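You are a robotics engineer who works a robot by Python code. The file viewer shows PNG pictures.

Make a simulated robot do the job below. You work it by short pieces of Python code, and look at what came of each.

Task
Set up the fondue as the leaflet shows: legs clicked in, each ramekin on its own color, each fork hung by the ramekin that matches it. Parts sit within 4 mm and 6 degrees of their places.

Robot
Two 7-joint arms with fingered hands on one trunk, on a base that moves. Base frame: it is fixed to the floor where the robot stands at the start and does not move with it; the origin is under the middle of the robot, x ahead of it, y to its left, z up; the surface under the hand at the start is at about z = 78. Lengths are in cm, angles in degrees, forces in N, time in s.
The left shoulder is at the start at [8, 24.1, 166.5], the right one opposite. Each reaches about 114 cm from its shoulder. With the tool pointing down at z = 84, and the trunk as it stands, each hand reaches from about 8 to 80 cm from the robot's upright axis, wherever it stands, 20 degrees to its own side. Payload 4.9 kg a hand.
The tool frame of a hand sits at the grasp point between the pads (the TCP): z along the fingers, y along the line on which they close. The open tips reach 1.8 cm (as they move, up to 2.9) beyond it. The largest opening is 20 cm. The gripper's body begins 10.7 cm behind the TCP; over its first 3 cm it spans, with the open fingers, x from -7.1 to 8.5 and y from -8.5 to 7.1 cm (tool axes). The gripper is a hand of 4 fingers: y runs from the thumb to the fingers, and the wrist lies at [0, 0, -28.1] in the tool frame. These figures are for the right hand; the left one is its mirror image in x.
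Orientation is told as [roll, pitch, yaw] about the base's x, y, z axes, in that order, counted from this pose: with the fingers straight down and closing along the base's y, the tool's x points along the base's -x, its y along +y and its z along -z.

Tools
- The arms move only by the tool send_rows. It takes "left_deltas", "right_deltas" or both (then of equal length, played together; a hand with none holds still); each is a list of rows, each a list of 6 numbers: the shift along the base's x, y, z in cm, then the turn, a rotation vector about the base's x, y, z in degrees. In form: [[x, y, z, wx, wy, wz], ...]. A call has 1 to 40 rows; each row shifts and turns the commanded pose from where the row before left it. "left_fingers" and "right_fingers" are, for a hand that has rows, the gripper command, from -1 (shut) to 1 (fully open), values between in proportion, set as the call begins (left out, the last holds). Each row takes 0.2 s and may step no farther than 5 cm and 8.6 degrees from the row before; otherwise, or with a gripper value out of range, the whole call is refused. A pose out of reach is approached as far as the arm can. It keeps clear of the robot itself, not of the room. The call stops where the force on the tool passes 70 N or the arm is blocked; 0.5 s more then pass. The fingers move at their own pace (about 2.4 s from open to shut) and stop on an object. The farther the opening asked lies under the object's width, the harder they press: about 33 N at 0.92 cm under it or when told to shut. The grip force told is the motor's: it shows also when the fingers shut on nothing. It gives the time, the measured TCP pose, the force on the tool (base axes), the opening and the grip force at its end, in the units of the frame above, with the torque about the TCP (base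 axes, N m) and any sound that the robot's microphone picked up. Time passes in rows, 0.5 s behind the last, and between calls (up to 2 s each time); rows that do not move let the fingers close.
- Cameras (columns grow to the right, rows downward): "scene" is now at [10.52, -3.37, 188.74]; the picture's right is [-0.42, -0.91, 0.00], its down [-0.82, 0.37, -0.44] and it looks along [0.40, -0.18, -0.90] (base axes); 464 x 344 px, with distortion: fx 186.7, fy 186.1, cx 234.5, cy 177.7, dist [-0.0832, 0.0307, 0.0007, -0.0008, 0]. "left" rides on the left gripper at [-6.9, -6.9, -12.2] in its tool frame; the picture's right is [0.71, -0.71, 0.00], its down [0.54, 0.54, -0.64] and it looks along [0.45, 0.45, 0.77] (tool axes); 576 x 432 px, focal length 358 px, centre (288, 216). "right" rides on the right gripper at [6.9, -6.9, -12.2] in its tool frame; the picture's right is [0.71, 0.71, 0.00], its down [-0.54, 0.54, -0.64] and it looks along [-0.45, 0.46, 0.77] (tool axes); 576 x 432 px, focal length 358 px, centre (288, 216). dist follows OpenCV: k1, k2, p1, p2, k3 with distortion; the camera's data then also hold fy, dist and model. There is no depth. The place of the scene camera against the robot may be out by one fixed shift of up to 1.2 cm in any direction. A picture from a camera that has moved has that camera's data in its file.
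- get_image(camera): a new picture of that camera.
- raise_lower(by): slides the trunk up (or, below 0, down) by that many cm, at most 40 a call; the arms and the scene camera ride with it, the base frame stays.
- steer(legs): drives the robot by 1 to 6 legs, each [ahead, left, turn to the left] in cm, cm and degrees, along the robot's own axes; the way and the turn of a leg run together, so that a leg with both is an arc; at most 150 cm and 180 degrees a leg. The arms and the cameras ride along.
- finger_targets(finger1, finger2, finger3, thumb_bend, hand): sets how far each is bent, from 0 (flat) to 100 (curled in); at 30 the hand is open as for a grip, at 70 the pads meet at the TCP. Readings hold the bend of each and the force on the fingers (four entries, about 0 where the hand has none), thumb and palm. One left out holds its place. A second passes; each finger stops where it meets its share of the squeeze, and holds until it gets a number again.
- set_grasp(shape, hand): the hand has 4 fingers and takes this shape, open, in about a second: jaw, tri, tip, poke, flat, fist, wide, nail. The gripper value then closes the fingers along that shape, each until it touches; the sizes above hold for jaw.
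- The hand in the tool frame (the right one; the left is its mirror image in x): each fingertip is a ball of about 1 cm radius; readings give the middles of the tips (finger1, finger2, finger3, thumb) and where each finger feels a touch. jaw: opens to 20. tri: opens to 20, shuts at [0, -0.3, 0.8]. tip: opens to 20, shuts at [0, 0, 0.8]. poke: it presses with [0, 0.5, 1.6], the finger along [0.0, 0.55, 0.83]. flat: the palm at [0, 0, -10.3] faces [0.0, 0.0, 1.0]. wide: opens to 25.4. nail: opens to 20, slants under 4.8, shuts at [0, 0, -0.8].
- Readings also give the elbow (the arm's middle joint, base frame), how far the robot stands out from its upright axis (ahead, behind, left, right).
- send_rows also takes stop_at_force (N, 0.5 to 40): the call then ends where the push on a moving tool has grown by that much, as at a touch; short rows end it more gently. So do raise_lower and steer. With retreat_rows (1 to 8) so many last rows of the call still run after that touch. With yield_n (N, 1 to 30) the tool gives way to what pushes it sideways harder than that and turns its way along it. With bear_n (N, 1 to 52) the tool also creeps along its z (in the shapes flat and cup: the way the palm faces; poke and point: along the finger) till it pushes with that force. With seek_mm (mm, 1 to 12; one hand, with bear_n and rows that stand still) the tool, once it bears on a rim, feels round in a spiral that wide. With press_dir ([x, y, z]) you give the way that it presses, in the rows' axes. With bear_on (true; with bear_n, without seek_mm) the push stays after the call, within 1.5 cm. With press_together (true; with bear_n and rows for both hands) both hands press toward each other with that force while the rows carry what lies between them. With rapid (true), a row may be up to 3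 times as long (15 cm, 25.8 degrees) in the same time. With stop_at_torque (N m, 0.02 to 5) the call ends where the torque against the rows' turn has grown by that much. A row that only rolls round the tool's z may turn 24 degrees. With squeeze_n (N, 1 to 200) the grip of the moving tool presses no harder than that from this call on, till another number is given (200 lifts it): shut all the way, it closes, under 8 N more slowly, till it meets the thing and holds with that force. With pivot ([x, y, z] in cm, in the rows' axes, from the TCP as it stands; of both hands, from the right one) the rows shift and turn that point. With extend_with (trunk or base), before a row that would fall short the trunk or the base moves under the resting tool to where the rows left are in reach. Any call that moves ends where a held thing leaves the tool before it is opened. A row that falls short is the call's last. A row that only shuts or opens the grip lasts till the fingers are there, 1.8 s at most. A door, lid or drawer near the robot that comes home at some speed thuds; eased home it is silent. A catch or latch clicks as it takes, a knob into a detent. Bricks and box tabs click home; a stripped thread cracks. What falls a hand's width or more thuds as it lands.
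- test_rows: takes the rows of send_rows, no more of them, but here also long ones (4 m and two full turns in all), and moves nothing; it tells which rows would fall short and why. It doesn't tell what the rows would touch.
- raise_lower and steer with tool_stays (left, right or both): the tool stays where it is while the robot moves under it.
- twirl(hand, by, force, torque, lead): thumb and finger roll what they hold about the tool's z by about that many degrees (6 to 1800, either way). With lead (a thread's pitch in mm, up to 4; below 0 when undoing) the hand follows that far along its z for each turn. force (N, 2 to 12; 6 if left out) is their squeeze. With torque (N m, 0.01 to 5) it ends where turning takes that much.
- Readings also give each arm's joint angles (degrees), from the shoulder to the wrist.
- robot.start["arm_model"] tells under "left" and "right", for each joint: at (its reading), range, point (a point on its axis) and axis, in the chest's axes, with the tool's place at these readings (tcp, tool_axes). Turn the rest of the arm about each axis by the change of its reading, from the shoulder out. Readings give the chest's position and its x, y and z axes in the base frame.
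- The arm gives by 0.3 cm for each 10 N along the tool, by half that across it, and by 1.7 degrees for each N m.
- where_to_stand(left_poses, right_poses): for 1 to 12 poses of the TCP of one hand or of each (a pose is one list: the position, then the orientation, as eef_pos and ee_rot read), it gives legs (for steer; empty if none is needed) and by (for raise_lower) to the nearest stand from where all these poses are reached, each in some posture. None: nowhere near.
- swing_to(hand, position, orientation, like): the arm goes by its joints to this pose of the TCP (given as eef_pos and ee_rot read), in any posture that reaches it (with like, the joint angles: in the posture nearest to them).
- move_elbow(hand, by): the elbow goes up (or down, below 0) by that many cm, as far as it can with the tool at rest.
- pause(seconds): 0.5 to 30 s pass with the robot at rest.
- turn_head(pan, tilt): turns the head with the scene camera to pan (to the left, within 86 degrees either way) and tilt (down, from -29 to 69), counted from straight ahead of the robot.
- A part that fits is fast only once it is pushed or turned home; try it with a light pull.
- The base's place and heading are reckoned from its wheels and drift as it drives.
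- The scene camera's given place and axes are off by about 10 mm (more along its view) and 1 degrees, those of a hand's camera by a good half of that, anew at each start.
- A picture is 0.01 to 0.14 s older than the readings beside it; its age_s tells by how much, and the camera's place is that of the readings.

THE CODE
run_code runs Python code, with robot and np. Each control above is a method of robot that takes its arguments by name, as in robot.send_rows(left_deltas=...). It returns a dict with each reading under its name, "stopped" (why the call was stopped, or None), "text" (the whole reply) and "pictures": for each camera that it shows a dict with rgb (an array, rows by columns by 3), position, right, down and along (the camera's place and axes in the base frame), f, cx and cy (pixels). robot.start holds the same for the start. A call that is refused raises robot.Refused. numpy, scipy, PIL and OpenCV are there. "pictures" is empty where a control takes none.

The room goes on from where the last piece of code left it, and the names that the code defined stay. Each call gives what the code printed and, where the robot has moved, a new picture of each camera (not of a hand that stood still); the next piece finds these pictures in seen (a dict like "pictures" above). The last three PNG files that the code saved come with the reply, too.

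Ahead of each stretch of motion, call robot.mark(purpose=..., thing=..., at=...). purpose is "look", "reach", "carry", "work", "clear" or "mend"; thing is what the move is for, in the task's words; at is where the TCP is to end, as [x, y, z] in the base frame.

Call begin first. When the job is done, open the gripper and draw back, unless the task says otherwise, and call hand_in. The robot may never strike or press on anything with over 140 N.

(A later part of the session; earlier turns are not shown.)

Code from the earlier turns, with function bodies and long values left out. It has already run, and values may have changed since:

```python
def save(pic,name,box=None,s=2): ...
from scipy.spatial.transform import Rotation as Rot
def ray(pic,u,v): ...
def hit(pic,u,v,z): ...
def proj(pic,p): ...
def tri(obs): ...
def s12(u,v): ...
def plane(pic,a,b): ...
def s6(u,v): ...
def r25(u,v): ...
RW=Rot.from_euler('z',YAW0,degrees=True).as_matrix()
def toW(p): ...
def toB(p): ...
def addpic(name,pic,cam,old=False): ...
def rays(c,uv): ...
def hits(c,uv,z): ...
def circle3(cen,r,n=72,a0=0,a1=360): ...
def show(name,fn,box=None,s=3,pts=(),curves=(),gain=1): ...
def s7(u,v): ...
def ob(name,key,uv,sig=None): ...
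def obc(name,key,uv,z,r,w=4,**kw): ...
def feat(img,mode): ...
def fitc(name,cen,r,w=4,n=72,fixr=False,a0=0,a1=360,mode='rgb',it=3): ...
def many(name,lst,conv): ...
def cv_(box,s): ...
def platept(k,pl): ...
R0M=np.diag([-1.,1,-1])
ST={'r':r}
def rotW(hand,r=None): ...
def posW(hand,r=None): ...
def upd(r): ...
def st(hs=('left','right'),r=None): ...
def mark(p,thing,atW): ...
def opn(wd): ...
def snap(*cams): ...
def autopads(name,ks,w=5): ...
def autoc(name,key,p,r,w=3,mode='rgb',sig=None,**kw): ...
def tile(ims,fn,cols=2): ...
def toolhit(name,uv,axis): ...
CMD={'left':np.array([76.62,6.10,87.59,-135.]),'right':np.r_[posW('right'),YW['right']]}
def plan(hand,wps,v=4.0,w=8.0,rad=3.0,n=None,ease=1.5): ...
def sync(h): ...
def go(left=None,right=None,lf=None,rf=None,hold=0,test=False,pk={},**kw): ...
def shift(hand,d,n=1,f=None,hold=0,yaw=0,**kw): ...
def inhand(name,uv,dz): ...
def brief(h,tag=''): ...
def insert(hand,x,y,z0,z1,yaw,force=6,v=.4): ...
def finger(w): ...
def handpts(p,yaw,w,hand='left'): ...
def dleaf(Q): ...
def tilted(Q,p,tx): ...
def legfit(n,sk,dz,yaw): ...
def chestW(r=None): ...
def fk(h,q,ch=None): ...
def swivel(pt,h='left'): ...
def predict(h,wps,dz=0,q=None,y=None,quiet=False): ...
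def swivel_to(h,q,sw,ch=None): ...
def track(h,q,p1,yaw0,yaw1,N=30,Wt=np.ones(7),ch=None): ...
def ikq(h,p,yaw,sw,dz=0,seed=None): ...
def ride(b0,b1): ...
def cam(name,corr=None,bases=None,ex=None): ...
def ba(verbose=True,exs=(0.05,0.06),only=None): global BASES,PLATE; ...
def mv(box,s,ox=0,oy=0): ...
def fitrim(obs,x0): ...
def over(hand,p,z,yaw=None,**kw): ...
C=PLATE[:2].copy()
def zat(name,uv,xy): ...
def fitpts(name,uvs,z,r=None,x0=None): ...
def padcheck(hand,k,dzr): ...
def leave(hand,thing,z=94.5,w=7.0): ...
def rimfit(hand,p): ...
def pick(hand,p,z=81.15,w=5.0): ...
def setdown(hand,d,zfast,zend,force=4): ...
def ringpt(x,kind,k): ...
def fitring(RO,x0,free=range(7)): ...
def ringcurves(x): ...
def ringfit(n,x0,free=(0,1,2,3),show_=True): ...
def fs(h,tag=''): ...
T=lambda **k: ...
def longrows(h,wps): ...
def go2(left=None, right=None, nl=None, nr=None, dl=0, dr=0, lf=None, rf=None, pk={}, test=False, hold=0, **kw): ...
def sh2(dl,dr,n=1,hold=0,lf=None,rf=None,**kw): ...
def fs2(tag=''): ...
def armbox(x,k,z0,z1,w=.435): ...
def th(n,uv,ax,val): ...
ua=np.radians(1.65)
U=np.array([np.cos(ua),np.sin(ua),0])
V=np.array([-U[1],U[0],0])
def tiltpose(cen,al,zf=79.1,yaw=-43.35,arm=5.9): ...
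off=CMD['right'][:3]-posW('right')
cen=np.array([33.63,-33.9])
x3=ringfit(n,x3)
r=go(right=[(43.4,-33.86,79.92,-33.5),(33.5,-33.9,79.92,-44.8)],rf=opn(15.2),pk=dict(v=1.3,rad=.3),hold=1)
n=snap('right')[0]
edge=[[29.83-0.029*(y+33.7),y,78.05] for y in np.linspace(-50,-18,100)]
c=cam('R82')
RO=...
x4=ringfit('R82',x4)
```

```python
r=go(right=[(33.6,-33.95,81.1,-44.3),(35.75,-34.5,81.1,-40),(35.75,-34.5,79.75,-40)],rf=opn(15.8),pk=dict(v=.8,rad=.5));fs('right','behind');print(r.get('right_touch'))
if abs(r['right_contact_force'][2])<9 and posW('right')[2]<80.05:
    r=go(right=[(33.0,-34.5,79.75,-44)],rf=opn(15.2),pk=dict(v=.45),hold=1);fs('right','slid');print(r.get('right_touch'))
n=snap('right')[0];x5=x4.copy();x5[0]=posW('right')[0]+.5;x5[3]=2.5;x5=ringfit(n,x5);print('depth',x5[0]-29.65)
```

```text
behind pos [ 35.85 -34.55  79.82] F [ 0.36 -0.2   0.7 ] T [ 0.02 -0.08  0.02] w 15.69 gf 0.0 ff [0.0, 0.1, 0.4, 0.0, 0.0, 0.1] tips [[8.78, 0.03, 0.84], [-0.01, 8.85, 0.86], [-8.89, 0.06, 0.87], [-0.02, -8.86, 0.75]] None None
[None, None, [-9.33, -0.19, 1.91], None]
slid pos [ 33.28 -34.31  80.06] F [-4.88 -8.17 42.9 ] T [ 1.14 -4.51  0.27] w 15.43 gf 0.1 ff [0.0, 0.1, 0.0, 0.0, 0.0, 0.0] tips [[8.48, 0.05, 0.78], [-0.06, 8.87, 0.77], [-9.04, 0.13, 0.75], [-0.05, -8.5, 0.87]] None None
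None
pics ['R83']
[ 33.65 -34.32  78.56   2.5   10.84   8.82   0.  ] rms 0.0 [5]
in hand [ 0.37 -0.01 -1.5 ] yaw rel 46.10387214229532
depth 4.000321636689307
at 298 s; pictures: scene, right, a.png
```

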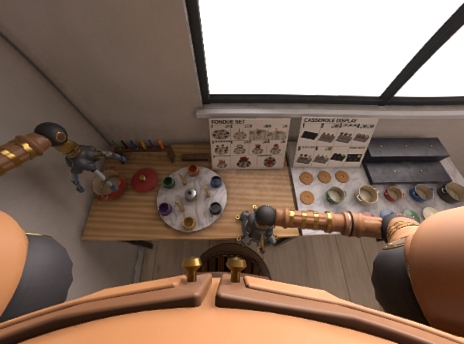

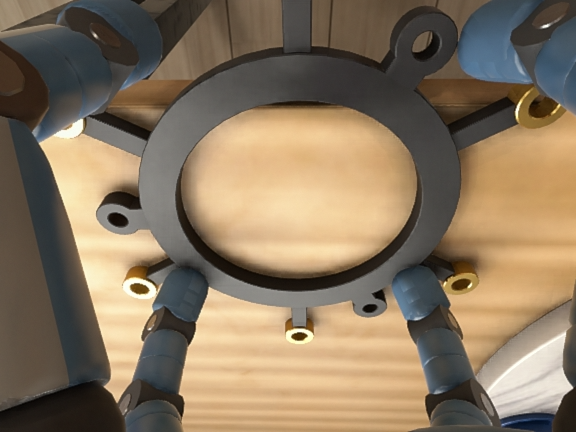

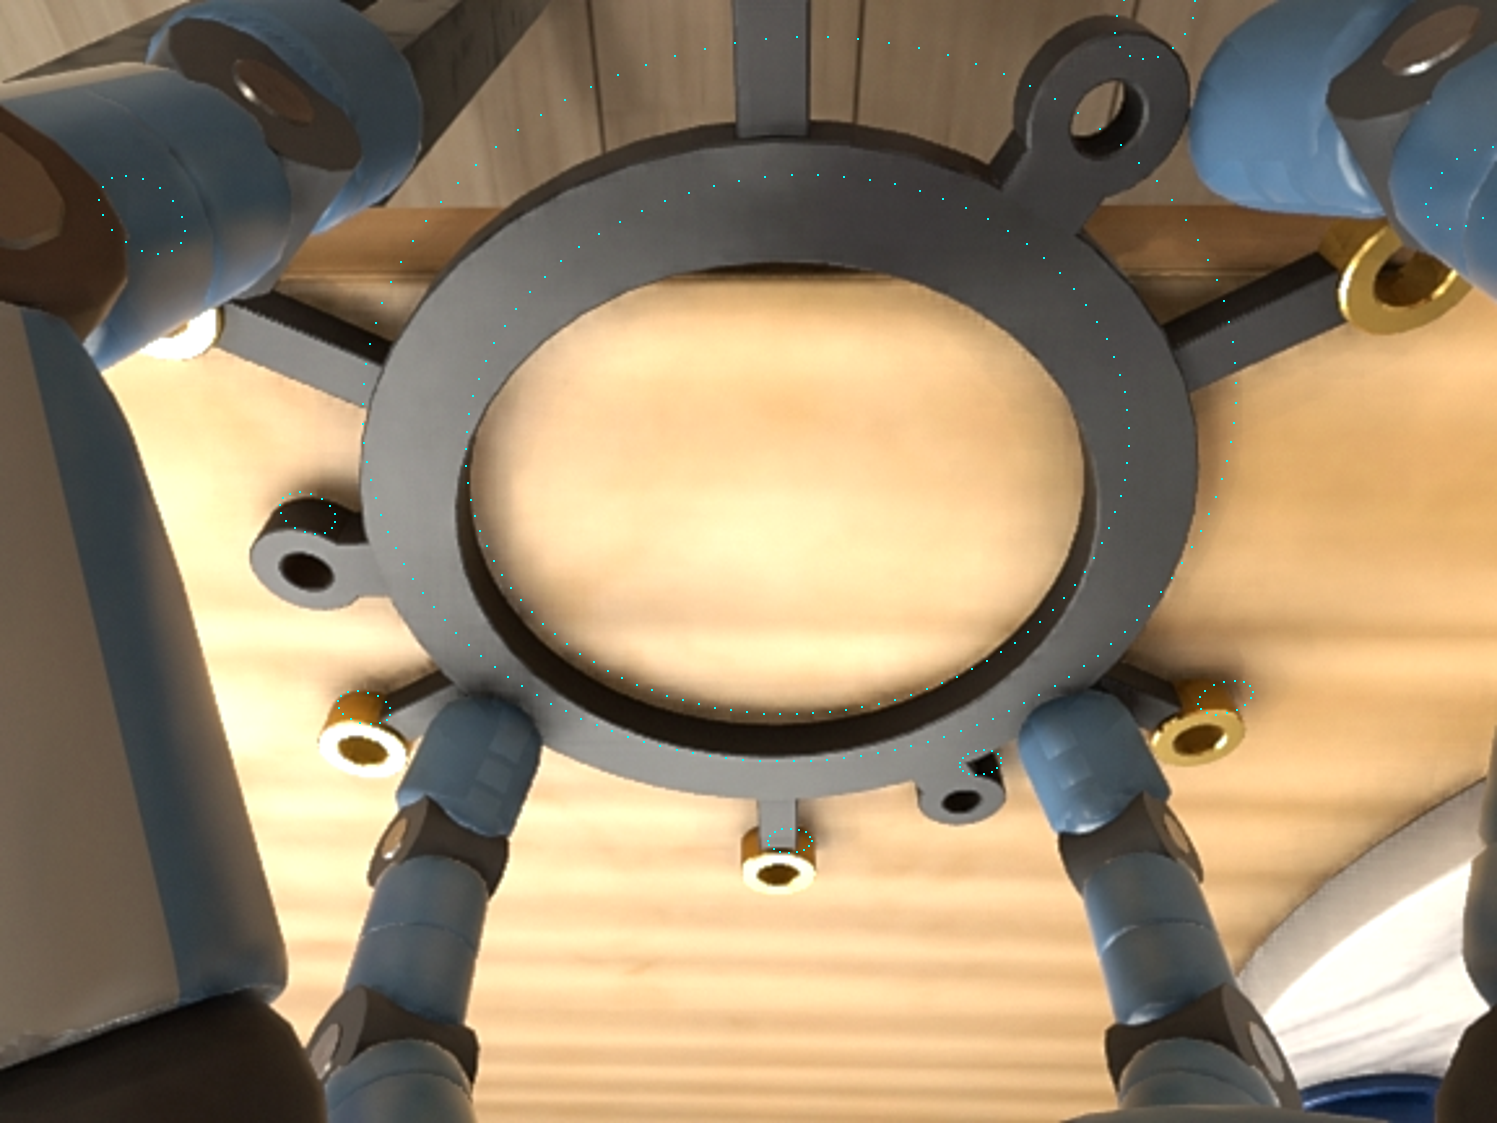

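```python
r=shift('right',[0,0,1.4],2,hold=2);fs('right','off')
n=snap('right')[0];x5=x4.copy();x5[:2]=[34.9,-34.6];x5[3]=2.5;x5=ringfit(n,x5);x5=ringfit(n,x5);print('depth',x5[0]-29.65)
```

```text
off pos [ 32.89 -34.43  81.18] F [-0.3  -0.21  0.15] T [-0.01  0.01  0.05] w 14.97 gf 0.0 ff [0.1, 0.0, 0.1, 0.0, 0.0, 0.1] tips [[8.48, 0.05, 0.78], [-0.03, 8.57, 0.78], [-8.43, -0.06, 0.77], [-0.05, -8.5, 0.87]] None None
pics ['R84']
[ 34.53 -34.62  78.77   1.94  10.84   8.82   0.  ] rms 0.11 [0, 5, 0, 1]
in hand [ 1.64 -0.19 -2.41] yaw rel 45.836276289432924
[ 34.52 -34.62  78.77   1.93  10.84   8.82   0.  ] rms 0.11 [2, 0, 5, 0, 1]
in hand [ 1.63 -0.19 -2.41] yaw rel 45.83244011009589
depth 4.869585259550391
at 299 s; pictures: scene, right, a.png
```

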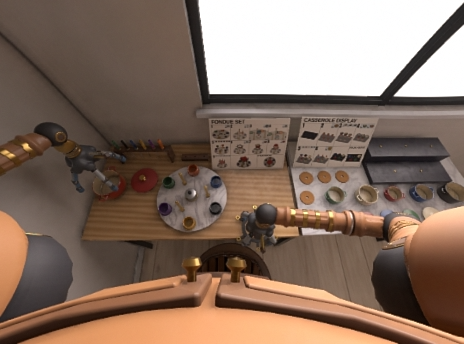

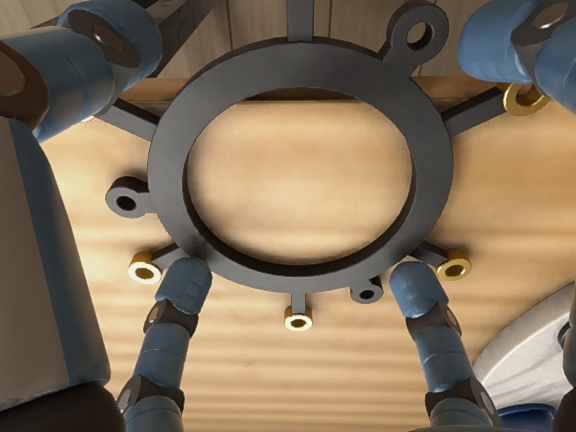

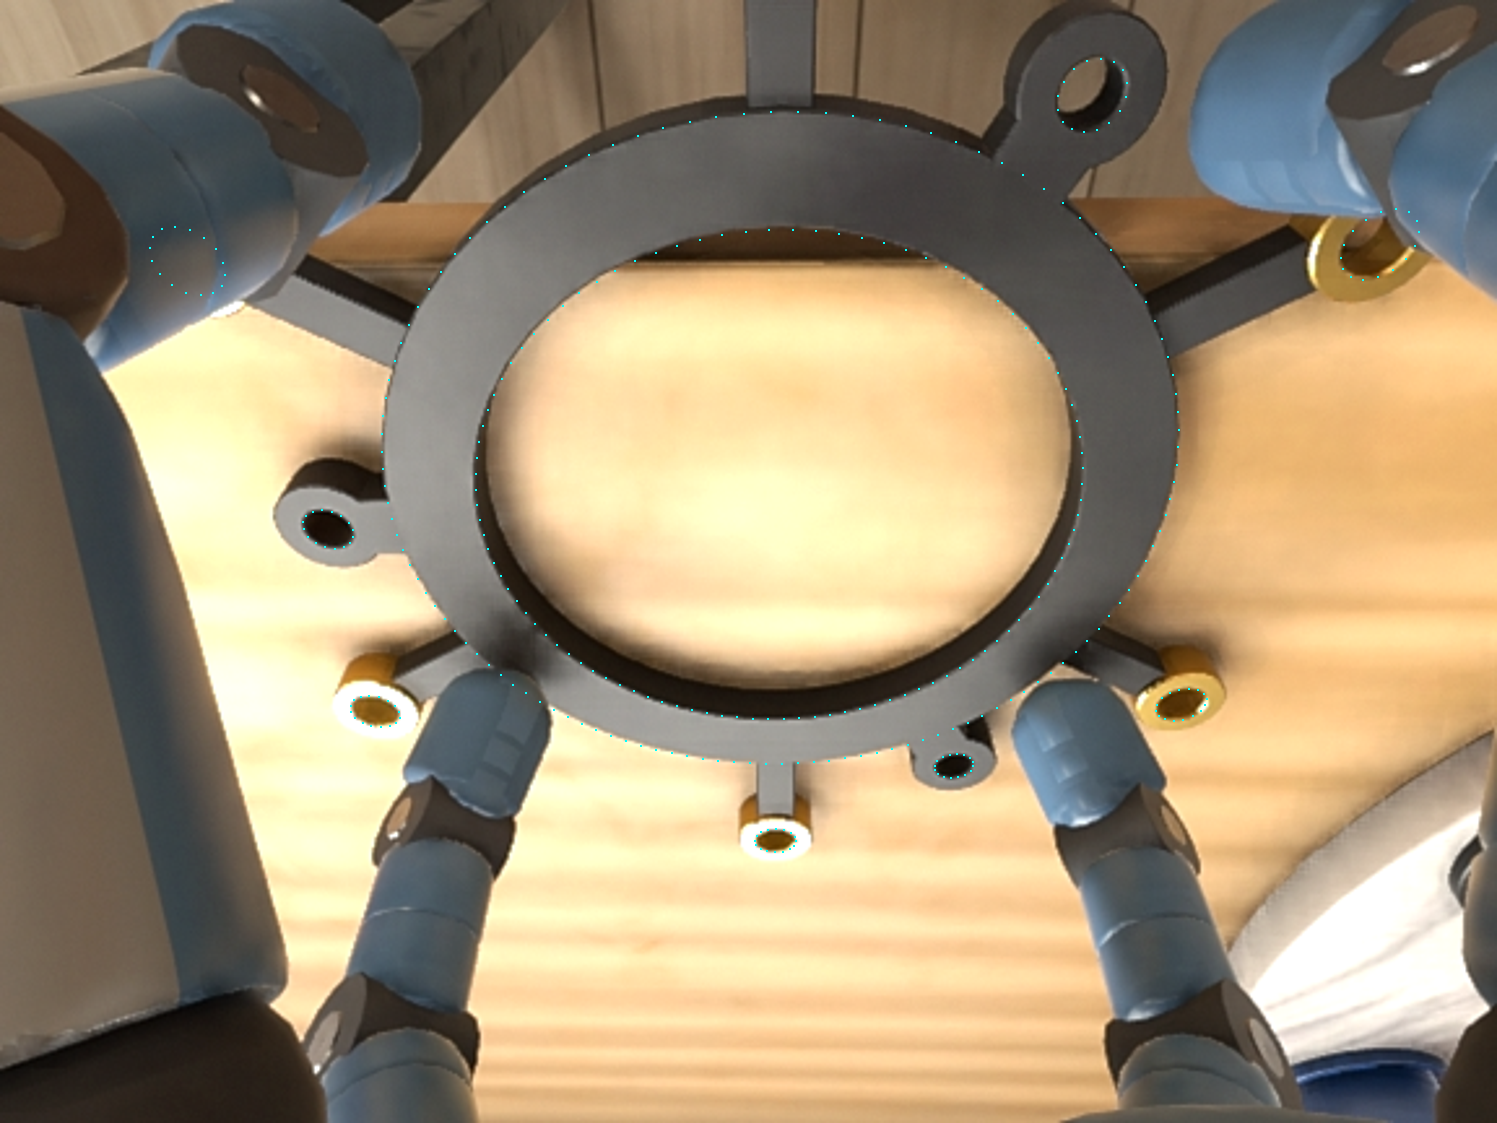

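```python
print(hits(cam('R84'),[(700/2.6,263/2.6),(1200/2.6,259/2.6),(370/2.6,265/2.6)],77.95))
off=CMD['right'][:3]-posW('right');print(off)
p0=np.r_[x5[:2],0]-1.0*U+[off[0]*.5,off[1]*.5,0]
mark('work','ring',[31.7,-34.65,79.9])
r=go(right=[(p0[0],p0[1],81.0,-43.1),(p0[0],p0[1],79.85,-43.1)],rf=opn(18.4),pk=dict(v=.4,rad=.3));fs('right','behind arms');print(r.get('right_touch'))
n=snap('right')[0];x5=ringfit(n,x5)
```

```text
[[ 29.64 -36.08  77.95]
 [ 29.41 -27.71  77.95]
 [ 29.78 -41.63  77.95]]
[ 0.11 -0.07 -0.03]
behind arms pos [ 33.68 -34.73  79.92] F [ 0.14  0.   -0.2 ] T [ 0.01 -0.01 -0.03] w 18.32 gf 0.1 ff [0.0, 0.0, 0.1, 0.1, 0.1, 0.0] tips [[10.13, 0.06, 0.83], [0.01, 10.1, 0.78], [-10.14, 0.03, 0.94], [-0.03, -10.22, 0.97]] None None
None
pics ['R85']
[ 34.4  -34.61  78.91   1.93  10.84   8.82   0.  ] rms 0.21 [2, 0, 5, 0, 1]
in hand [ 0.72  0.12 -1.01] yaw rel 45.331146330925165
at 300 s; pictures: scene, right, a.png
```

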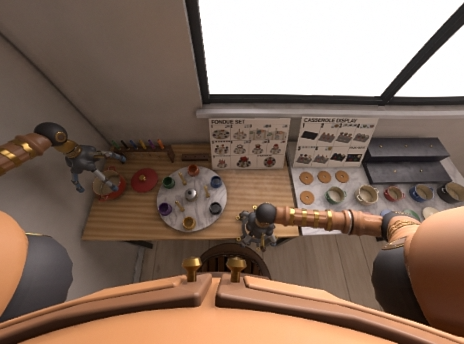

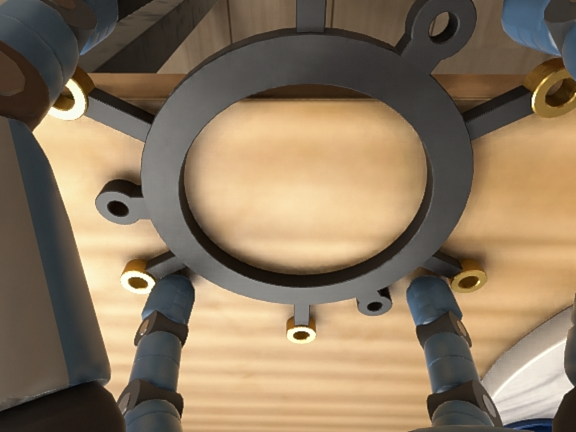

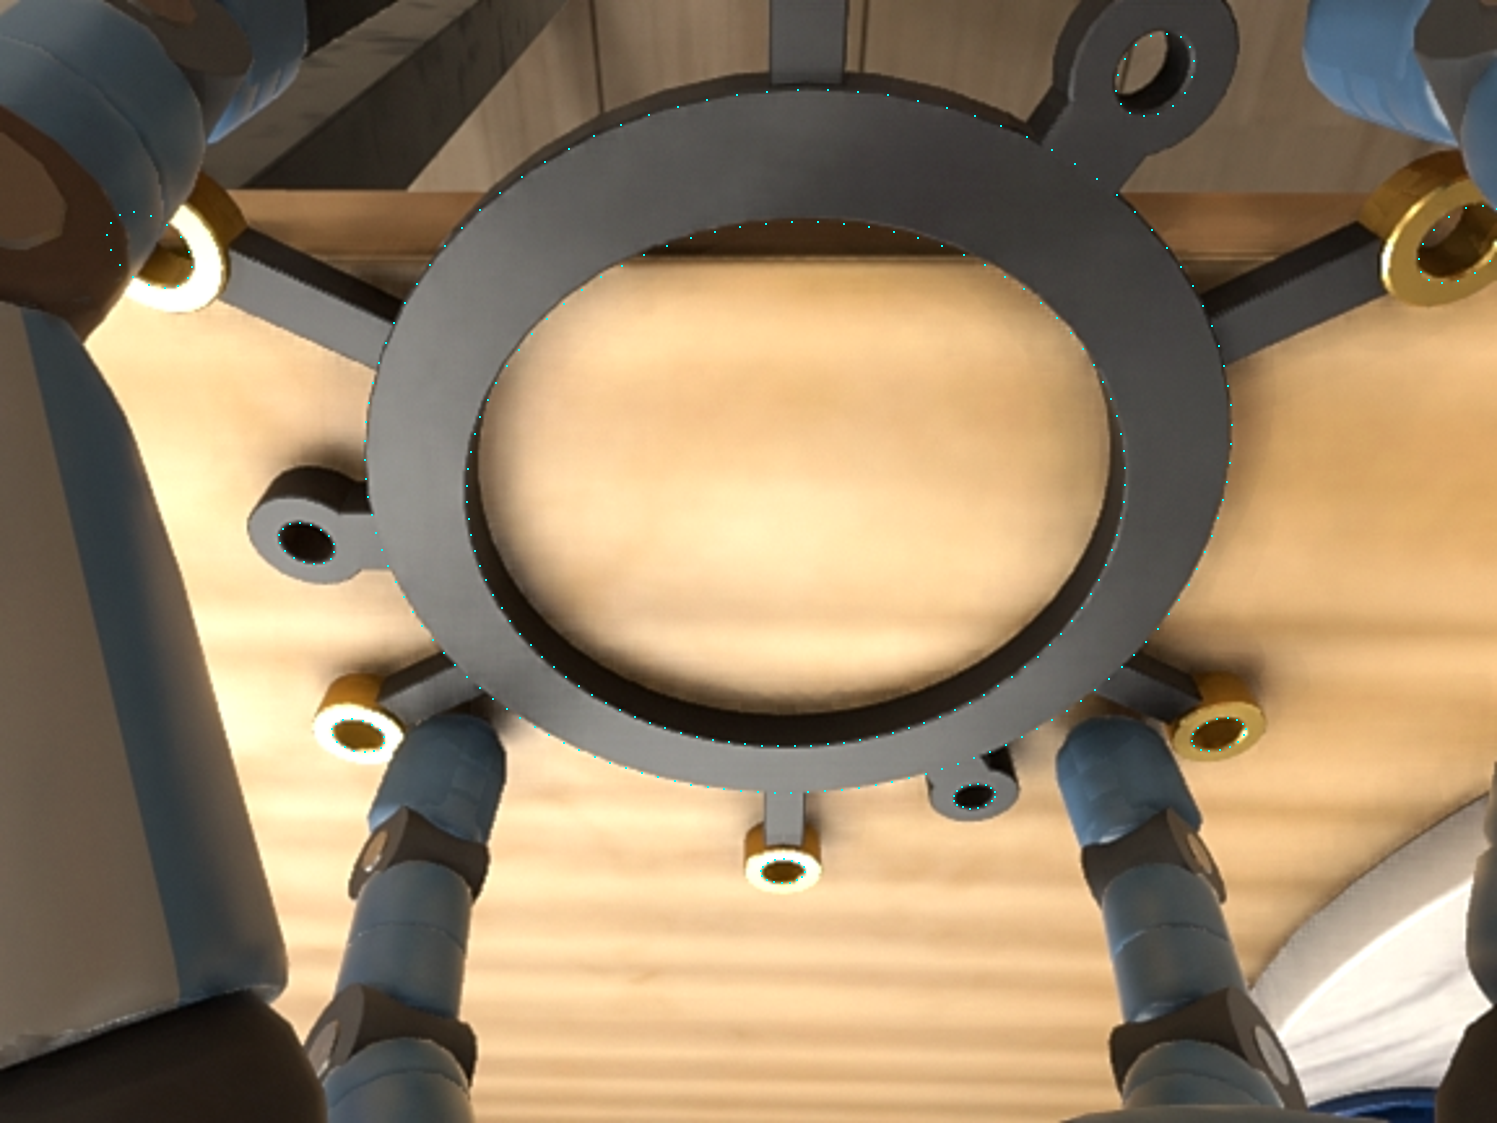

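```python
r=shift('right',-2.2*U+[0,.08,-.03],4,hold=2,stop_at_force=16);fs('right','pushed');print(r.get('right_touch'))
n=snap('right')[0];x6=x5.copy();x6[0]=posW('right')[0]+1.7;x6=ringfit(n,x6);x6=ringfit(n,x6);print('depth',x6[0]-29.6)
```

```text
pushed pos [ 32.39 -34.76  79.95] F [2.26 0.22 1.2 ] T [ 0.05 -0.13  0.  ] w 18.47 gf 0.0 ff [0.1, 1.5, 1.3, 0.0, 0.1, 0.0] tips [[10.13, 0.06, 0.83], [-0.1, 10.31, 0.87], [-10.31, 0.12, 0.79], [-0.03, -10.22, 0.97]] None None
[None, [0.44, 10.05, 1.03], [-10.24, -0.29, 1.2], None]
pics ['R86']
[ 34.39 -34.53  79.     1.86  10.84   8.82   0.  ] rms 0.15 [2, 0, 5, 0, 1]
in hand [ 2.    0.23 -0.95] yaw rel 44.65581993940432
[ 34.39 -34.53  79.     1.86  10.84   8.82   0.  ] rms 0.16 [2, 0, 5, 0, 1]
in hand [ 2.    0.23 -0.95] yaw rel 44.66207926985478
depth 4.787878259868577
at 301 s; pictures: scene, right, a.png
```

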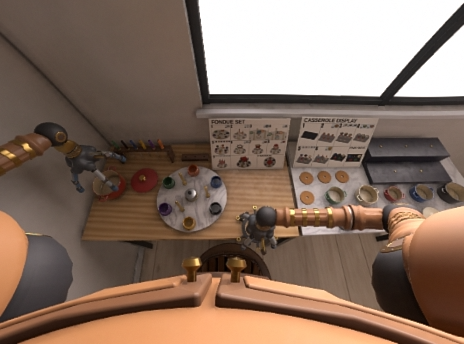

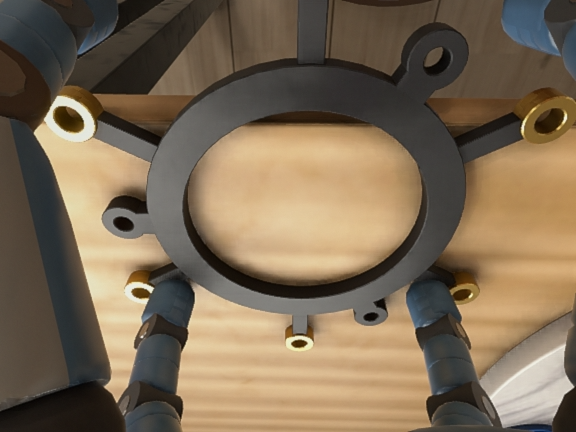

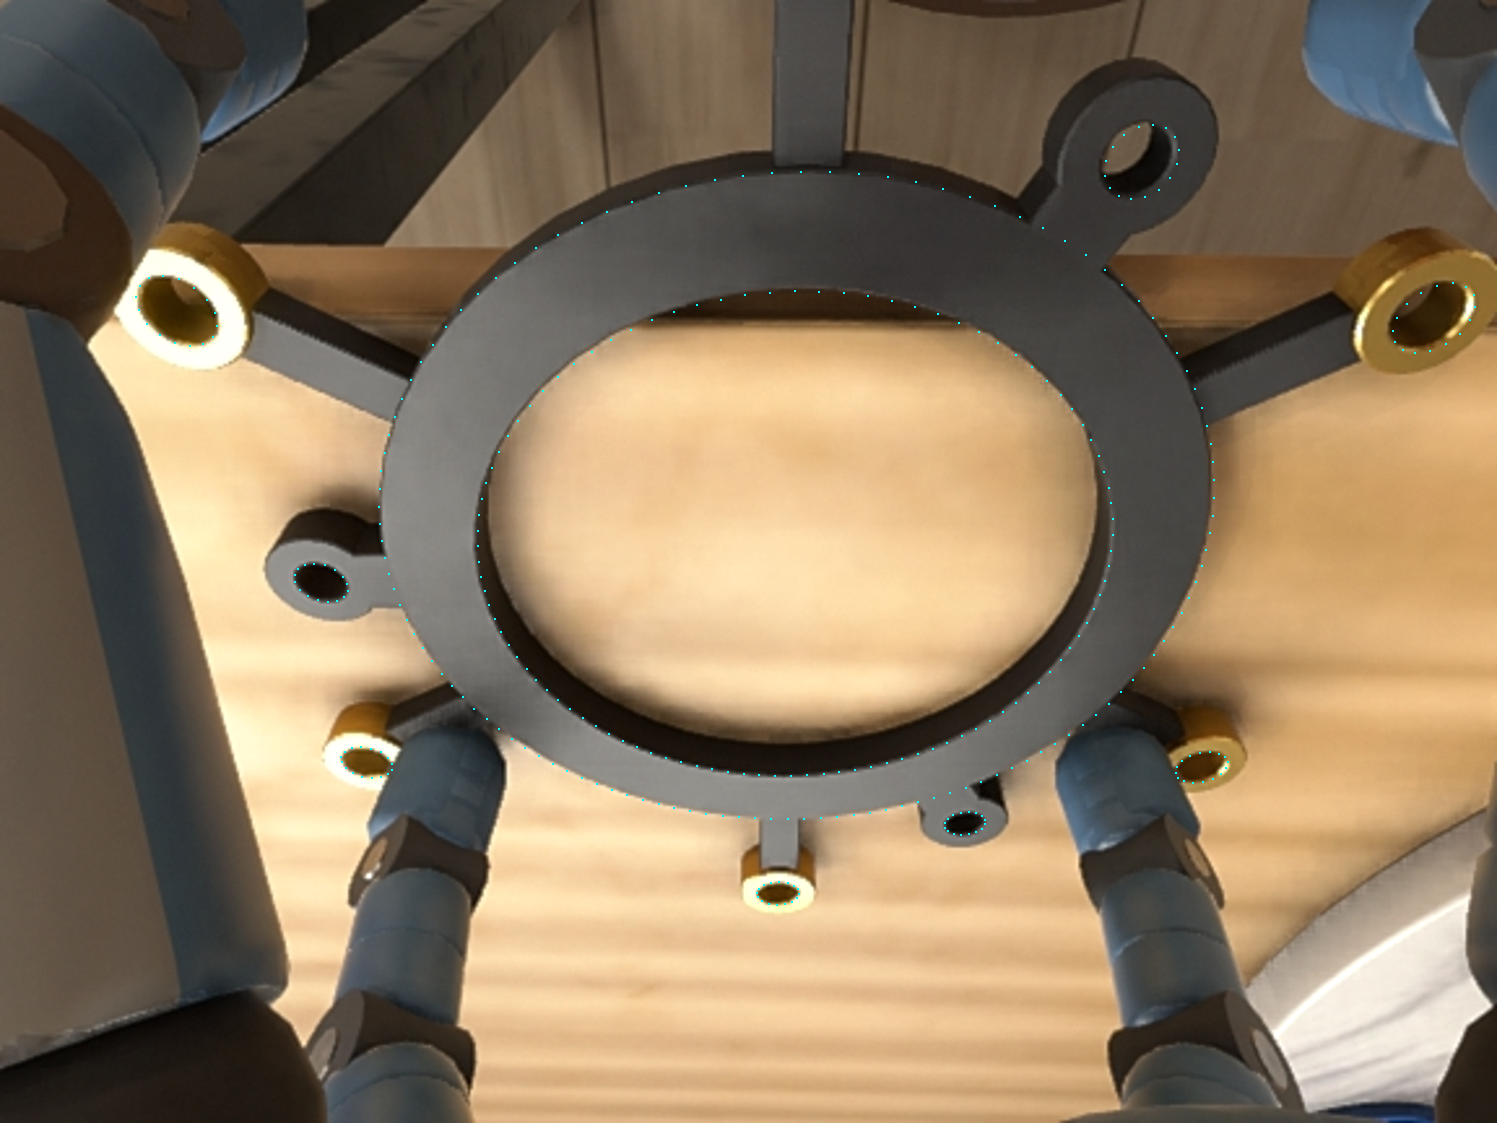

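```python
print(r['text']);print(CMD['right'])
print(robot.test_rows(right_deltas=[np.r_[RW@(-.5*U),0,0,0].tolist()]*4)['text'])
```

```text
t: 301.4
left_eef_pos: [89.06, -5.74, 98.98]
left_ee_rot: [-0.2, 0.1, -89.3]
left_contact_force: [0.7, 0.6, -0.6]
left_torque: [-0.02, 0.02, 0.0]
left_gripper_width: 19.93
left_grip_force: 0.0
left_shape: jaw
left_bend: [30.0, 30.0, 30.0, 30.0]
left_finger forces: [0.1, 0.0, 0.0, 0.0, 0.0, 0.0]
left_fingertips: [[-11.07, -0.03, 0.84], [0.0, 10.99, 0.85], [10.9, 0.0, 0.85], [-0.06, -10.87, 0.8]]
left_joint angles: [89.8, 77.1, -111.4, 100.7, 72.5, -72.1, 63.9]
left_elbow: [67.66, 27.46, 141.28]
right_eef_pos: [19.85, -39.92, 79.95]
right_ee_rot: [0.0, -0.3, -89.8]
right_contact_force: [1.7, -1.5, 1.2]
right_torque: [-0.06, -0.12, 0.0]
right_gripper_width: 18.47
right_grip_force: 0.0
right_shape: jaw
right_bend: [33.0, 33.0, 33.0, 33.0]
right_finger forces: [0.1, 1.5, 1.3, 0.0, 0.1, 0.0]
right_fingertips: [[10.13, 0.06, 0.83], [-0.1, 10.31, 0.87], [-10.31, 0.12, 0.79], [-0.03, -10.22, 0.97]]
right_touch: [-, [0.44, 10.05, 1.03], [-10.24, -0.29, 1.2], -]
right_joint angles: [65.2, 50.7, -147.0, 120.3, 25.3, -76.1, 38.8]
right_elbow: [-12.14, -62.64, 121.52]
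right hand out of reach, approached as far as the arm can: row 3 (row 3: joint 3 at its end (1 is at the shoulder); short by 0.5 cm and 0.0 degrees)
right joints allow a turn about the tool's z of: [130.0, -210.0]
trunk travel left (down, up): [-54.4, 29.6]
robot x, y, heading: [10.8, -9.69, -47.3]
stands out: [60.3, 30.0, 75.3, 59.8]
chest position: [10.7, -9.97, 152.57]
chest axes: [[0.6813, -0.732, -0.0029], [0.732, 0.6813, -0.0015], [0.0031, -0.0011, 1.0]]
head pan, tilt: [0.0, 63.5]
stops so far: 6, the hardest at 130 N
[ 31.38 -34.67  79.82 -43.1    0.     0.  ]
right hand would fall short: row 1, 2, 3, 4 (row 1: joint 3 at its end (1 is at the shoulder); short by 0.4 cm and 0.0 degrees; another posture of the arm reaches the last pose; with extend_with the robot looks for a place from which the rows are in reach)
right fingertips at the last pose, as now bent (base frame): [[18.5, -28.4, 79.1], [28.8, -38.6, 79.1], [18.6, -48.8, 79.1], [8.3, -38.5, 79.0]]
at 301 s; pictures: scene
```

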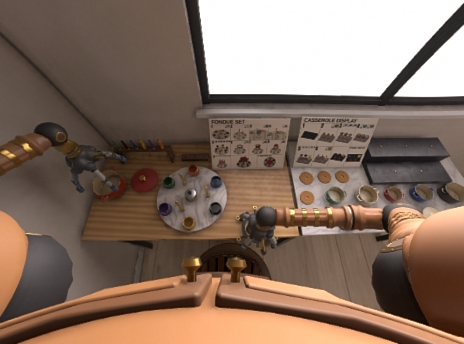

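```python
A,o=chestW();ch=(A,o)
q0=np.array(r['right_joint angles']);out=fk('right',q0);bias=out[0]-posW('right');print(out[0],out[3] if len(out)>3 else None,bias)
```

```text
[ 32.16 -34.69  80.01] [[ 11.56 -44.85 163.69]
 [ 11.57 -44.89 152.66]
 [ 15.92 -54.34 144.2 ]
 [ 27.21 -73.46 121.74]
 [ 29.89 -61.73 114.91]
 [ 31.91 -34.57 108.08]
 [ 31.98 -34.61 101.08]] [-0.23  0.06  0.06]
at 301 s; pictures: none, as the robot has not moved
```

```python
def track6(h,q,w0,w1,bias,N=20,ch=None):
    q=np.array(q,float);ch=ch or chestW();w0=np.r_[w0,np.zeros(6-len(w0))];w1=np.r_[w1,np.zeros(6-len(w1))]
    for k in range(1,N+1):
        w=w0+(w1-w0)*k/N;M=(Rot.from_rotvec([w[4],w[5],0],degrees=True)*Rot.from_euler('z',w[3],degrees=True)).as_matrix()@R0M
        for it in range(3):
            x,R,ax,pt=fk(h,q,ch);J=np.r_[np.cross(ax,x-pt).T,ax.T];e=np.r_[w[:3]+bias-x,Rot.from_matrix(M@R.T).as_rotvec()]
            q+=np.degrees(np.linalg.pinv(J)@e)
    return q,pt[3]
def nullstep(h,q,dz,ch=None):
    q=np.array(q,float);ch=ch or chestW();x0,R0,_,pt0=fk(h,q,ch)
    for k in range(20):
        x,R,ax,pt=fk(h,q,ch);J=np.r_[np.cross(ax,x-pt).T,ax.T];nv=np.linalg.svd(J)[2][-1]
        de=(np.cross(ax[:3],pt[3]-pt[:3]).T@nv[:3])[2];q+=np.degrees(nv*(pt0[3][2]+dz*(k+1)/20-pt[3][2])/de)
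        x,R,ax,pt=fk(h,q,ch);J=np.r_[np.cross(ax,x-pt).T,ax.T];q+=np.degrees(np.linalg.pinv(J)@np.r_[x0-x,Rot.from_matrix(R0@R.T).as_rotvec()])
    return q
w0=np.r_[posW('right'),-43.1,0,0];cen=np.array([33.1,-34.55])
seq=[(30.6,-34.7,79.9,-43.1),tiltpose(cen,-9),tiltpose(cen,15),(36,-32,92,-43.35),(C[0],C[1],96,-43.35)]
for dz in (-6,-3,0,4,8,12):
    q=nullstep('right',q0,dz);print('dz',dz,q.round(0),fk('right',q)[3][3].round(0));w=w0
    for s in seq:
        q,e=track6('right',q,w,s,bias);w=s;print('    ',q.round(0),e.round(0))
```

```text
dz -6 [  92.   39. -152.  120.   17.  -85.   16.] [ 13. -70. 116.]
     [  93.   40. -154.  121.   17.  -84.   18.] [ 12. -71. 116.]
     [  93.   41. -157.  120.    7.  -78.   22.] [ 12. -71. 116.]
     [  89.   32. -138.  114.   33.  -98.    7.] [ 15. -66. 113.]
     [  88.   34. -139.  132.   22. -104.   15.] [ 15. -67. 114.]
     [  92.  -31. -124.   91.  -26. -107.  -19.] [ 16. -20. 115.]
dz -3 [  77.   45. -148.  120.   22.  -80.   29.] [ 20. -73. 119.]
     [  78.   46. -150.  121.   21.  -80.   30.] [ 20. -73. 119.]
     [  78.   45. -154.  120.   10.  -77.   34.] [ 19. -73. 119.]
     [  73.   42. -135.  114.   42.  -89.   19.] [ 23. -71. 118.]
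     [  72.   44. -134.  132.   30.  -97.   29.] [ 24. -72. 119.]
     [  -3.   38.  -70.   91.   36. -103.   31.] [ 40. -40. 118.]
dz 0 [  65.   51. -147.  120.   25.  -76.   39.] [ 27. -73. 122.]
     [  66.   51. -149.  121.   24.  -76.   40.] [ 27. -74. 122.]
     [  67.   50. -152.  120.   12.  -75.   44.] [ 26. -73. 121.]
     [  61.   50. -135.  114.   49.  -80.   28.] [ 30. -72. 122.]
     [  60.   53. -133.  132.   36.  -90.   40.] [ 31. -73. 124.]
     [  0.  47. -82.  91.  46. -96.  39.] [ 44. -41. 122.]
dz 4 [  52.   57. -148.  120.   28.  -70.   51.] [ 35. -72. 126.]
     [  53.   57. -149.  121.   27.  -70.   52.] [ 35. -72. 125.]
     [  54.   55. -152.  120.   15.  -72.   57.] [ 33. -72. 124.]
     [  48.   60. -139.  114.   55.  -68.   38.] [ 38. -71. 128.]
     [  48.   64. -135.  132.   40.  -80.   53.] [ 40. -72. 131.]
     [  1.  58. -95.  91.  58. -86.  46.] [ 50. -41. 129.]
dz 8 [  41.   64. -150.  120.   30.  -64.   63.] [ 42. -68. 130.]
     [  41.   63. -151.  121.   28.  -64.   65.] [ 42. -69. 129.]
     [  42.   60. -153.  120.   17.  -69.   69.] [ 40. -69. 127.]
     [  36.   69. -144.  114.   59.  -55.   47.] [ 46. -67. 134.]
     [  37.   74. -138.  132.   43.  -70.   65.] [ 47. -68. 137.]
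     [  -2.   70. -106.   91.   69.  -75.   52.] [ 53. -40. 136.]
dz 12 [  29.   70. -153.  120.   30.  -57.   77.] [ 48. -63. 134.]
     [  29.   68. -154.  121.   29.  -58.   78.] [ 48. -63. 133.]
     [  31.   66. -155.  120.   18.  -65.   82.] [ 46. -63. 131.]
     [  22.   78. -151.  114.   61.  -41.   58.] [ 52. -59. 140.]
     [  25.   83. -144.  132.   43.  -59.   78.] [ 52. -61. 144.]
     [  -7.   82. -118.   91.   80.  -62.   56.] [ 55. -36. 144.]
at 301 s; pictures: none, as the robot has not moved
```

```python
for tz in (5,8,11):
    ch2=(A,o+[0,0,tz]);q=q0.copy()
    for k in range(1,11): q,e=track6('right',q,w0,w0,bias,N=1,ch=(A,o+[0,0,tz*k/10]))
    print('trunk',tz,q.round(0));w=w0
    for s in seq:
        q,e=track6('right',q,w,s,bias,ch=ch2);w=s;print('    ',q.round(0),e.round(0))
    ql=np.array(ST['r']['left_joint angles']);bl=fk('left',ql)[0]-posW('left');wl=np.r_[posW('left'),-42.2,0,0]
    for k in range(1,11): ql,e=track6('left',ql,wl,wl,bl,N=1,ch=(A,o+[0,0,tz*k/10]))
    for s in [(56.2,46,82,-42.2),(56,40,100,-50),(51.15,-.15,100,-133.4),(61,28.6,82,-135),(51.15,-.15,106,-135),(75.4,42.1,96,-135),(75.4,42.1,108,-135),(40.3,-.5,108,-135)]:
        ql,e=track6('left',ql,wl,s,bl,ch=ch2);wl=s;print('   L',s,ql.round(0),e.round(0))
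```

```text
trunk 5 [  65.   48. -148.  113.   24.  -71.   37.]
     [  66.   48. -151.  114.   23.  -71.   39.] [ 26. -72. 125.]
     [  67.   47. -154.  113.   11.  -70.   44.] [ 25. -72. 124.]
     [  60.   48. -137.  107.   47.  -75.   26.] [ 30. -71. 126.]
     [  60.   52. -137.  126.   33.  -84.   39.] [ 30. -72. 128.]
     [ -0.  43. -83.  86.  43. -92.  36.] [ 43. -41. 126.]
   L (56.2, 46, 82, -42.2) [  79.   61. -115.   63.   71.  -57.   44.] [ 22.  40. 134.]
   L (56, 40, 100, -50) [  87.   75. -113.   95.   72.  -69.   54.] [ 18.  46. 144.]
   L (51.15, -0.15, 100, -133.4) [  57.   74. -124.  122.   57.  -73.   32.] [ 38.  37. 143.]
   L (61, 28.6, 82, -135) [  64.   69. -131.   76.   74.  -48.  -18.] [ 32.  39. 139.]
   L (51.15, -0.15, 106, -135) [  56.   80. -120.  127.   63.  -74.   33.] [ 39.  38. 147.]
   L (75.4, 42.1, 96, -135) [  56.   74. -114.   50.   92.  -62.  -48.] [ 39.  36. 143.]
   L (75.4, 42.1, 108, -135) [  61.   84. -112.   64.   94.  -68.  -42.] [ 36.  40. 151.]
   L (40.3, -0.5, 108, -135) [  61.   79. -126.  142.   54.  -78.   44.] [ 36.  40. 147.]
trunk 8 [  64.   46. -149.  108.   24.  -68.   37.]
     [  65.   46. -151.  109.   22.  -68.   39.] [ 26. -71. 127.]
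     [  67.   45. -154.  108.   10.  -66.   43.] [ 25. -71. 126.]
     [  59.   46. -138.  102.   47.  -72.   24.] [ 30. -69. 128.]
     [  60.   50. -138.  122.   31.  -81.   38.] [ 30. -72. 130.]
     [ -1.  42. -83.  83.  42. -89.  34.] [ 42. -40. 128.]
   L (56.2, 46, 82, -42.2) [  77.   58. -115.   57.   72.  -54.   41.] [ 24.  38. 135.]
   L (56, 40, 100, -50) [  86.   73. -115.   92.   70.  -67.   53.] [ 18.  45. 146.]
   L (51.15, -0.15, 100, -133.4) [  56.   72. -126.  119.   55.  -71.   31.] [ 38.  36. 144.]
   L (61, 28.6, 82, -135) [  62.   66. -132.   71.   75.  -45.  -20.] [ 33.  37. 140.]
   L (51.15, -0.15, 106, -135) [  56.   78. -122.  125.   60.  -72.   32.] [ 39.  37. 149.]
   L (75.4, 42.1, 96, -135) [  53.   71. -114.   44.   93.  -60.  -51.] [ 40.  34. 145.]
   L (75.4, 42.1, 108, -135) [  60.   82. -113.   61.   94.  -66.  -43.] [ 37.  39. 153.]
   L (40.3, -0.5, 108, -135) [  61.   77. -129.  140.   51.  -77.   43.] [ 35.  39. 148.]
trunk 11 [  64.   44. -150.  103.   23.  -64.   36.]
     [  65.   44. -152.  104.   21.  -65.   38.] [ 26. -70. 129.]
     [  67.   43. -154.  103.    9.  -63.   43.] [ 24. -70. 128.]
     [  58.   45. -139.   97.   46.  -69.   23.] [ 29. -68. 130.]
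     [  60.   49. -140.  118.   30.  -78.   37.] [ 30. -71. 132.]
     [ -2.  40. -83.  79.  40. -86.  33.] [ 41. -40. 130.]
   L (56.2, 46, 82, -42.2) [  74.   55. -113.   50.   73.  -52.   37.] [ 25.  37. 137.]
   L (56, 40, 100, -50) [  85.   71. -116.   89.   69.  -65.   53.] [ 19.  44. 147.]
   L (51.15, -0.15, 100, -133.4) [  56.   69. -128.  116.   53.  -69.   31.] [ 37.  35. 145.]
   L (61, 28.6, 82, -135) [  60.   63. -132.   66.   76.  -43.  -23.] [ 34.  35. 141.]
   L (51.15, -0.15, 106, -135) [  55.   76. -125.  122.   58.  -71.   32.] [ 39.  36. 150.]
   L (75.4, 42.1, 96, -135) [  50.   68. -114.   37.   95.  -59.  -55.] [ 41.  32. 145.]
   L (75.4, 42.1, 108, -135) [  59.   80. -115.   58.   94.  -64.  -44.] [ 38.  39. 154.]
   L (40.3, -0.5, 108, -135) [  61.   74. -132.  137.   48.  -76.   42.] [ 35.  39. 149.]
at 301 s; pictures: none, as the robot has not moved
```

```python
def scan(d):
    d=np.array(d,float);q=q0.copy()
    for k in range(1,11): q,e=track6('right',q,w0,w0,bias,N=1,ch=(A,o+d*k/10))
    out=[q.round(0).tolist()];w=w0;j3=[];j6=[];j4=[]
    for s in seq:
        q,e=track6('right',q,w,s,bias,ch=(A,o+d),N=10);w=s;j3.append(round(q[2]));j6.append(round(q[5]));j4.append(round(q[3]))
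    print(d,out,'J3',j3,'J4',j4,'J6',j6)
for d in [(0,0,-6),(0,0,-12),(0,0,-18),(-5,0,0),(-8,0,0),(-11,0,0),(0,-6,0),(0,6,0),(-6,0,-6)]: scan(d)
```

```text
[ 0.  0. -6.] [[66.0, 53.0, -144.0, 129.0, 29.0, -82.0, 40.0]] J3 [-146, -150, -132, -127, -80] J4 [130, 129, 122, 139, 96] J6 [-82, -81, -86, -96, -101]
[  0.   0. -12.] [[66.0, 55.0, -140.0, 136.0, 32.0, -88.0, 41.0]] J3 [-143, -146, -128, -120, -78] J4 [137, 137, 129, 144, 100] J6 [-89, -87, -92, -103, -105]
[  0.   0. -18.] [[65.0, 56.0, -134.0, 143.0, 37.0, -95.0, 42.0]] J3 [-137, -141, -122, -110, -76] J4 [145, 145, 135, 149, 102] J6 [-96, -94, -99, -110, -108]
[-5.  0.  0.] [[63.0, 51.0, -140.0, 116.0, 31.0, -75.0, 34.0]] J3 [-143, -146, -129, -127, -83] J4 [118, 117, 109, 127, 85] J6 [-75, -73, -80, -88, -92]
[-8.  0.  0.] [[61.0, 51.0, -137.0, 114.0, 34.0, -75.0, 31.0]] J3 [-139, -142, -126, -123, -84] J4 [115, 115, 106, 124, 80] J6 [-75, -73, -80, -87, -89]
[-11.   0.   0.] [[59.0, 51.0, -133.0, 111.0, 36.0, -74.0, 29.0]] J3 [-135, -138, -122, -120, -84] J4 [113, 113, 102, 121, 75] J6 [-75, -72, -80, -86, -87]
[ 0. -6.  0.] [[61.0, 44.0, -143.0, 118.0, 25.0, -81.0, 40.0]] J3 [-145, -148, -131, -128, -73] J4 [119, 118, 112, 129, 82] J6 [-81, -80, -86, -96, -97]
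[0. 6. 0.] [[70.0, 57.0, -150.0, 122.0, 27.0, -70.0, 37.0]] J3 [-152, -155, -140, -137, -91] J4 [123, 122, 116, 134, 99] J6 [-70, -69, -73, -82, -95]
[-6.  0. -6.] [[63.0, 54.0, -136.0, 124.0, 35.0, -81.0, 34.0]] J3 [-138, -142, -125, -120, -82] J4 [125, 125, 116, 133, 88] J6 [-81, -79, -86, -94, -96]
at 301 s; pictures: none, as the robot has not moved
```

```python
scan((-7,0,0))
for d in [(-7,0,0),(-7,0,4)]:
    d=np.array(d,float);print(d)
    ql=np.array(ST['r']['left_joint angles']);bl=fk('left',ql)[0]-posW('left');wl=np.r_[posW('left'),-42.2,0,0]
    for k in range(1,11): ql,e=track6('left',ql,wl,wl,bl,N=1,ch=(A,o+d*k/10))
    for s in [(56.2,46,82,-42.2),(56,40,100,-50),(51.15,-.15,100,-133.4),(61,28.6,82,-135),(51.15,-.15,106,-135),(75.4,42.1,96,-135),(75.4,42.1,108,-135),(40.3,-.5,108,-135),(76.2,17,96,-135),(76.2,17,108,-135),(56.8,-9.4,108,-135)]:
        ql,e=track6('left',ql,wl,s,bl,ch=(A,o+d));wl=s;print('   L',s,ql.round(0),e.round(0))
```

```text
[-7.  0.  0.] [[62.0, 51.0, -138.0, 115.0, 33.0, -75.0, 32.0]] J3 [-140, -143, -127, -124, -83] J4 [116, 116, 107, 125, 82] J6 [-75, -73, -80, -88, -90]
[-7.  0.  0.]
   L (56.2, 46, 82, -42.2) [  72.   64. -110.   59.   75.  -61.   43.] [ 21.  39. 131.]
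   L (56, 40, 100, -50) [  79.   77. -107.   88.   77.  -73.   53.] [ 17.  45. 141.]
   L (51.15, -0.15, 100, -133.4) [  53.   78. -116.  117.   67.  -74.   27.] [ 34.  36. 141.]
   L (61, 28.6, 82, -135) [  60.   69. -121.   71.   77.  -55.  -24.] [ 28.  37. 135.]
   L (51.15, -0.15, 106, -135) [  53.   83. -112.  121.   73.  -76.   26.] [ 34.  36. 146.]
   L (75.4, 42.1, 96, -135) [  44.   74. -104.   29.   94.  -69.  -58.] [ 38.  30. 139.]
   L (75.4, 42.1, 108, -135) [  52.   83. -104.   47.   95.  -75.  -49.] [ 35.  35. 146.]
   L (40.3, -0.5, 108, -135) [  58.   84. -115.  137.   67.  -78.   38.] [ 31.  39. 146.]
   L (76.2, 17, 96, -135) [  42.   76. -109.   62.   86.  -67.  -21.] [ 39.  29. 140.]
   L (76.2, 17, 108, -135) [  45.   85. -105.   72.   89.  -74.  -17.] [ 39.  32. 147.]
   L (56.8, -9.4, 108, -135) [  39.   85. -108.  111.   79.  -75.   29.] [ 42.  28. 147.]
[-7.  0.  4.]
   L (56.2, 46, 82, -42.2) [  68.   60. -109.   51.   76.  -58.   39.] [ 22.  37. 133.]
   L (56, 40, 100, -50) [  78.   74. -109.   85.   75.  -70.   52.] [ 17.  44. 143.]
   L (51.15, -0.15, 100, -133.4) [  52.   75. -118.  113.   64.  -72.   26.] [ 34.  35. 143.]
   L (61, 28.6, 82, -135) [  58.   66. -122.   65.   78.  -52.  -26.] [ 29.  35. 136.]
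   L (51.15, -0.15, 106, -135) [  53.   81. -115.  118.   69.  -73.   26.] [ 34.  36. 147.]
   L (75.4, 42.1, 96, -135) [  83.   79. -122.  108.   79.  -60.  -14.] [ 41.  23. 140.]
   L (75.4, 42.1, 108, -135) [  50.   81. -107.   43.   96.  -72.  -51.] [ 36.  34. 148.]
   L (40.3, -0.5, 108, -135) [  57.   83. -120.  135.   63.  -75.   38.] [ 32.  38. 149.]
   L (76.2, 17, 96, -135) [  39.   74. -111.   57.   87.  -64.  -23.] [ 40.  27. 143.]
   L (76.2, 17, 108, -135) [  44.   83. -108.   70.   90.  -71.  -18.] [ 39.  31. 150.]
   L (56.8, -9.4, 108, -135) [  37.   84. -112.  108.   77.  -72.   30.] [ 42.  27. 150.]
at 301 s; pictures: none, as the robot has not moved
```

```python
mark('mend','ring',posW('right'))
r=upd(robot.steer(legs=[[-6.5,0,0]],tool_stays='both'));print([l for l in r['text'].split('\n') if not l.startswith(('left_','right_'))]);sync('right');fs('right');fs('left');print(CMD,r['right_joint angles'],toW(r['left_elbow']))
n=snap('right')[0];x6=ringfit(n,x6)
e_=hits(cam(n),[(800/2.6,322/2.6)],77.95);print(e_)
```

```text
['t: 303.9', 'trunk travel left (down, up): [-54.6, 29.4]', 'robot x, y, heading: [5.91, -5.28, -47.0]', 'stands out: [66.8, 30.0, 73.9, 58.8]', 'chest position: [6.3, -5.22, 152.68]', 'chest axes: [[0.6813, -0.732, -0.0031], [0.732, 0.6813, -0.0015], [0.0032, -0.0013, 1.0]]', 'head pan, tilt: [0.0, 63.5]', 'stops so far: 6, the hardest at 130 N']
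 pos [ 32.27 -34.75  79.9 ] F [3.46 0.19 1.1 ] T [ 0.01 -0.16 -0.01] w 18.44 gf 0.0 ff [0.0, 2.1, 1.9, 0.1, 0.0, 0.1] tips [[10.13, 0.06, 0.83], [-0.01, 10.18, 0.76], [-10.23, 0.0, 0.83], [-0.03, -10.22, 0.97]] None None
 pos [54.61 39.24 99.02] F [-0.6   1.11 -0.2 ] T [ 0.02 -0.02  0.  ] w 19.93 gf 0.1 ff [0.1, 0.1, 0.0, 0.1, 0.0, 0.0] tips [[-11.07, -0.03, 0.84], [0.0, 10.99, 0.85], [10.9, 0.0, 0.85], [-0.06, -10.87, 0.8]] None None
{'left': array([ 54.5,  39. ,  99. , -42.2,   0. ,   0. ]), 'right': array([ 32.27, -34.75,  79.9 , -42.8 ,  -0.13,  -0.29])} [61.9, 50.8, -138.8, 115.3, 31.4, -75.0, 33.1] [ 15.42  45.01 140.53]
pics ['R87']
[ 34.41 -34.64  78.87   1.94  10.84   8.82   0.  ] rms 0.14 [2, 0, 5, 0, 1]
in hand [ 2.14  0.11 -1.03] yaw rel 44.74269535082335
[[ 29.6  -34.72  77.95]]
at 304 s; pictures: scene, a.png
```

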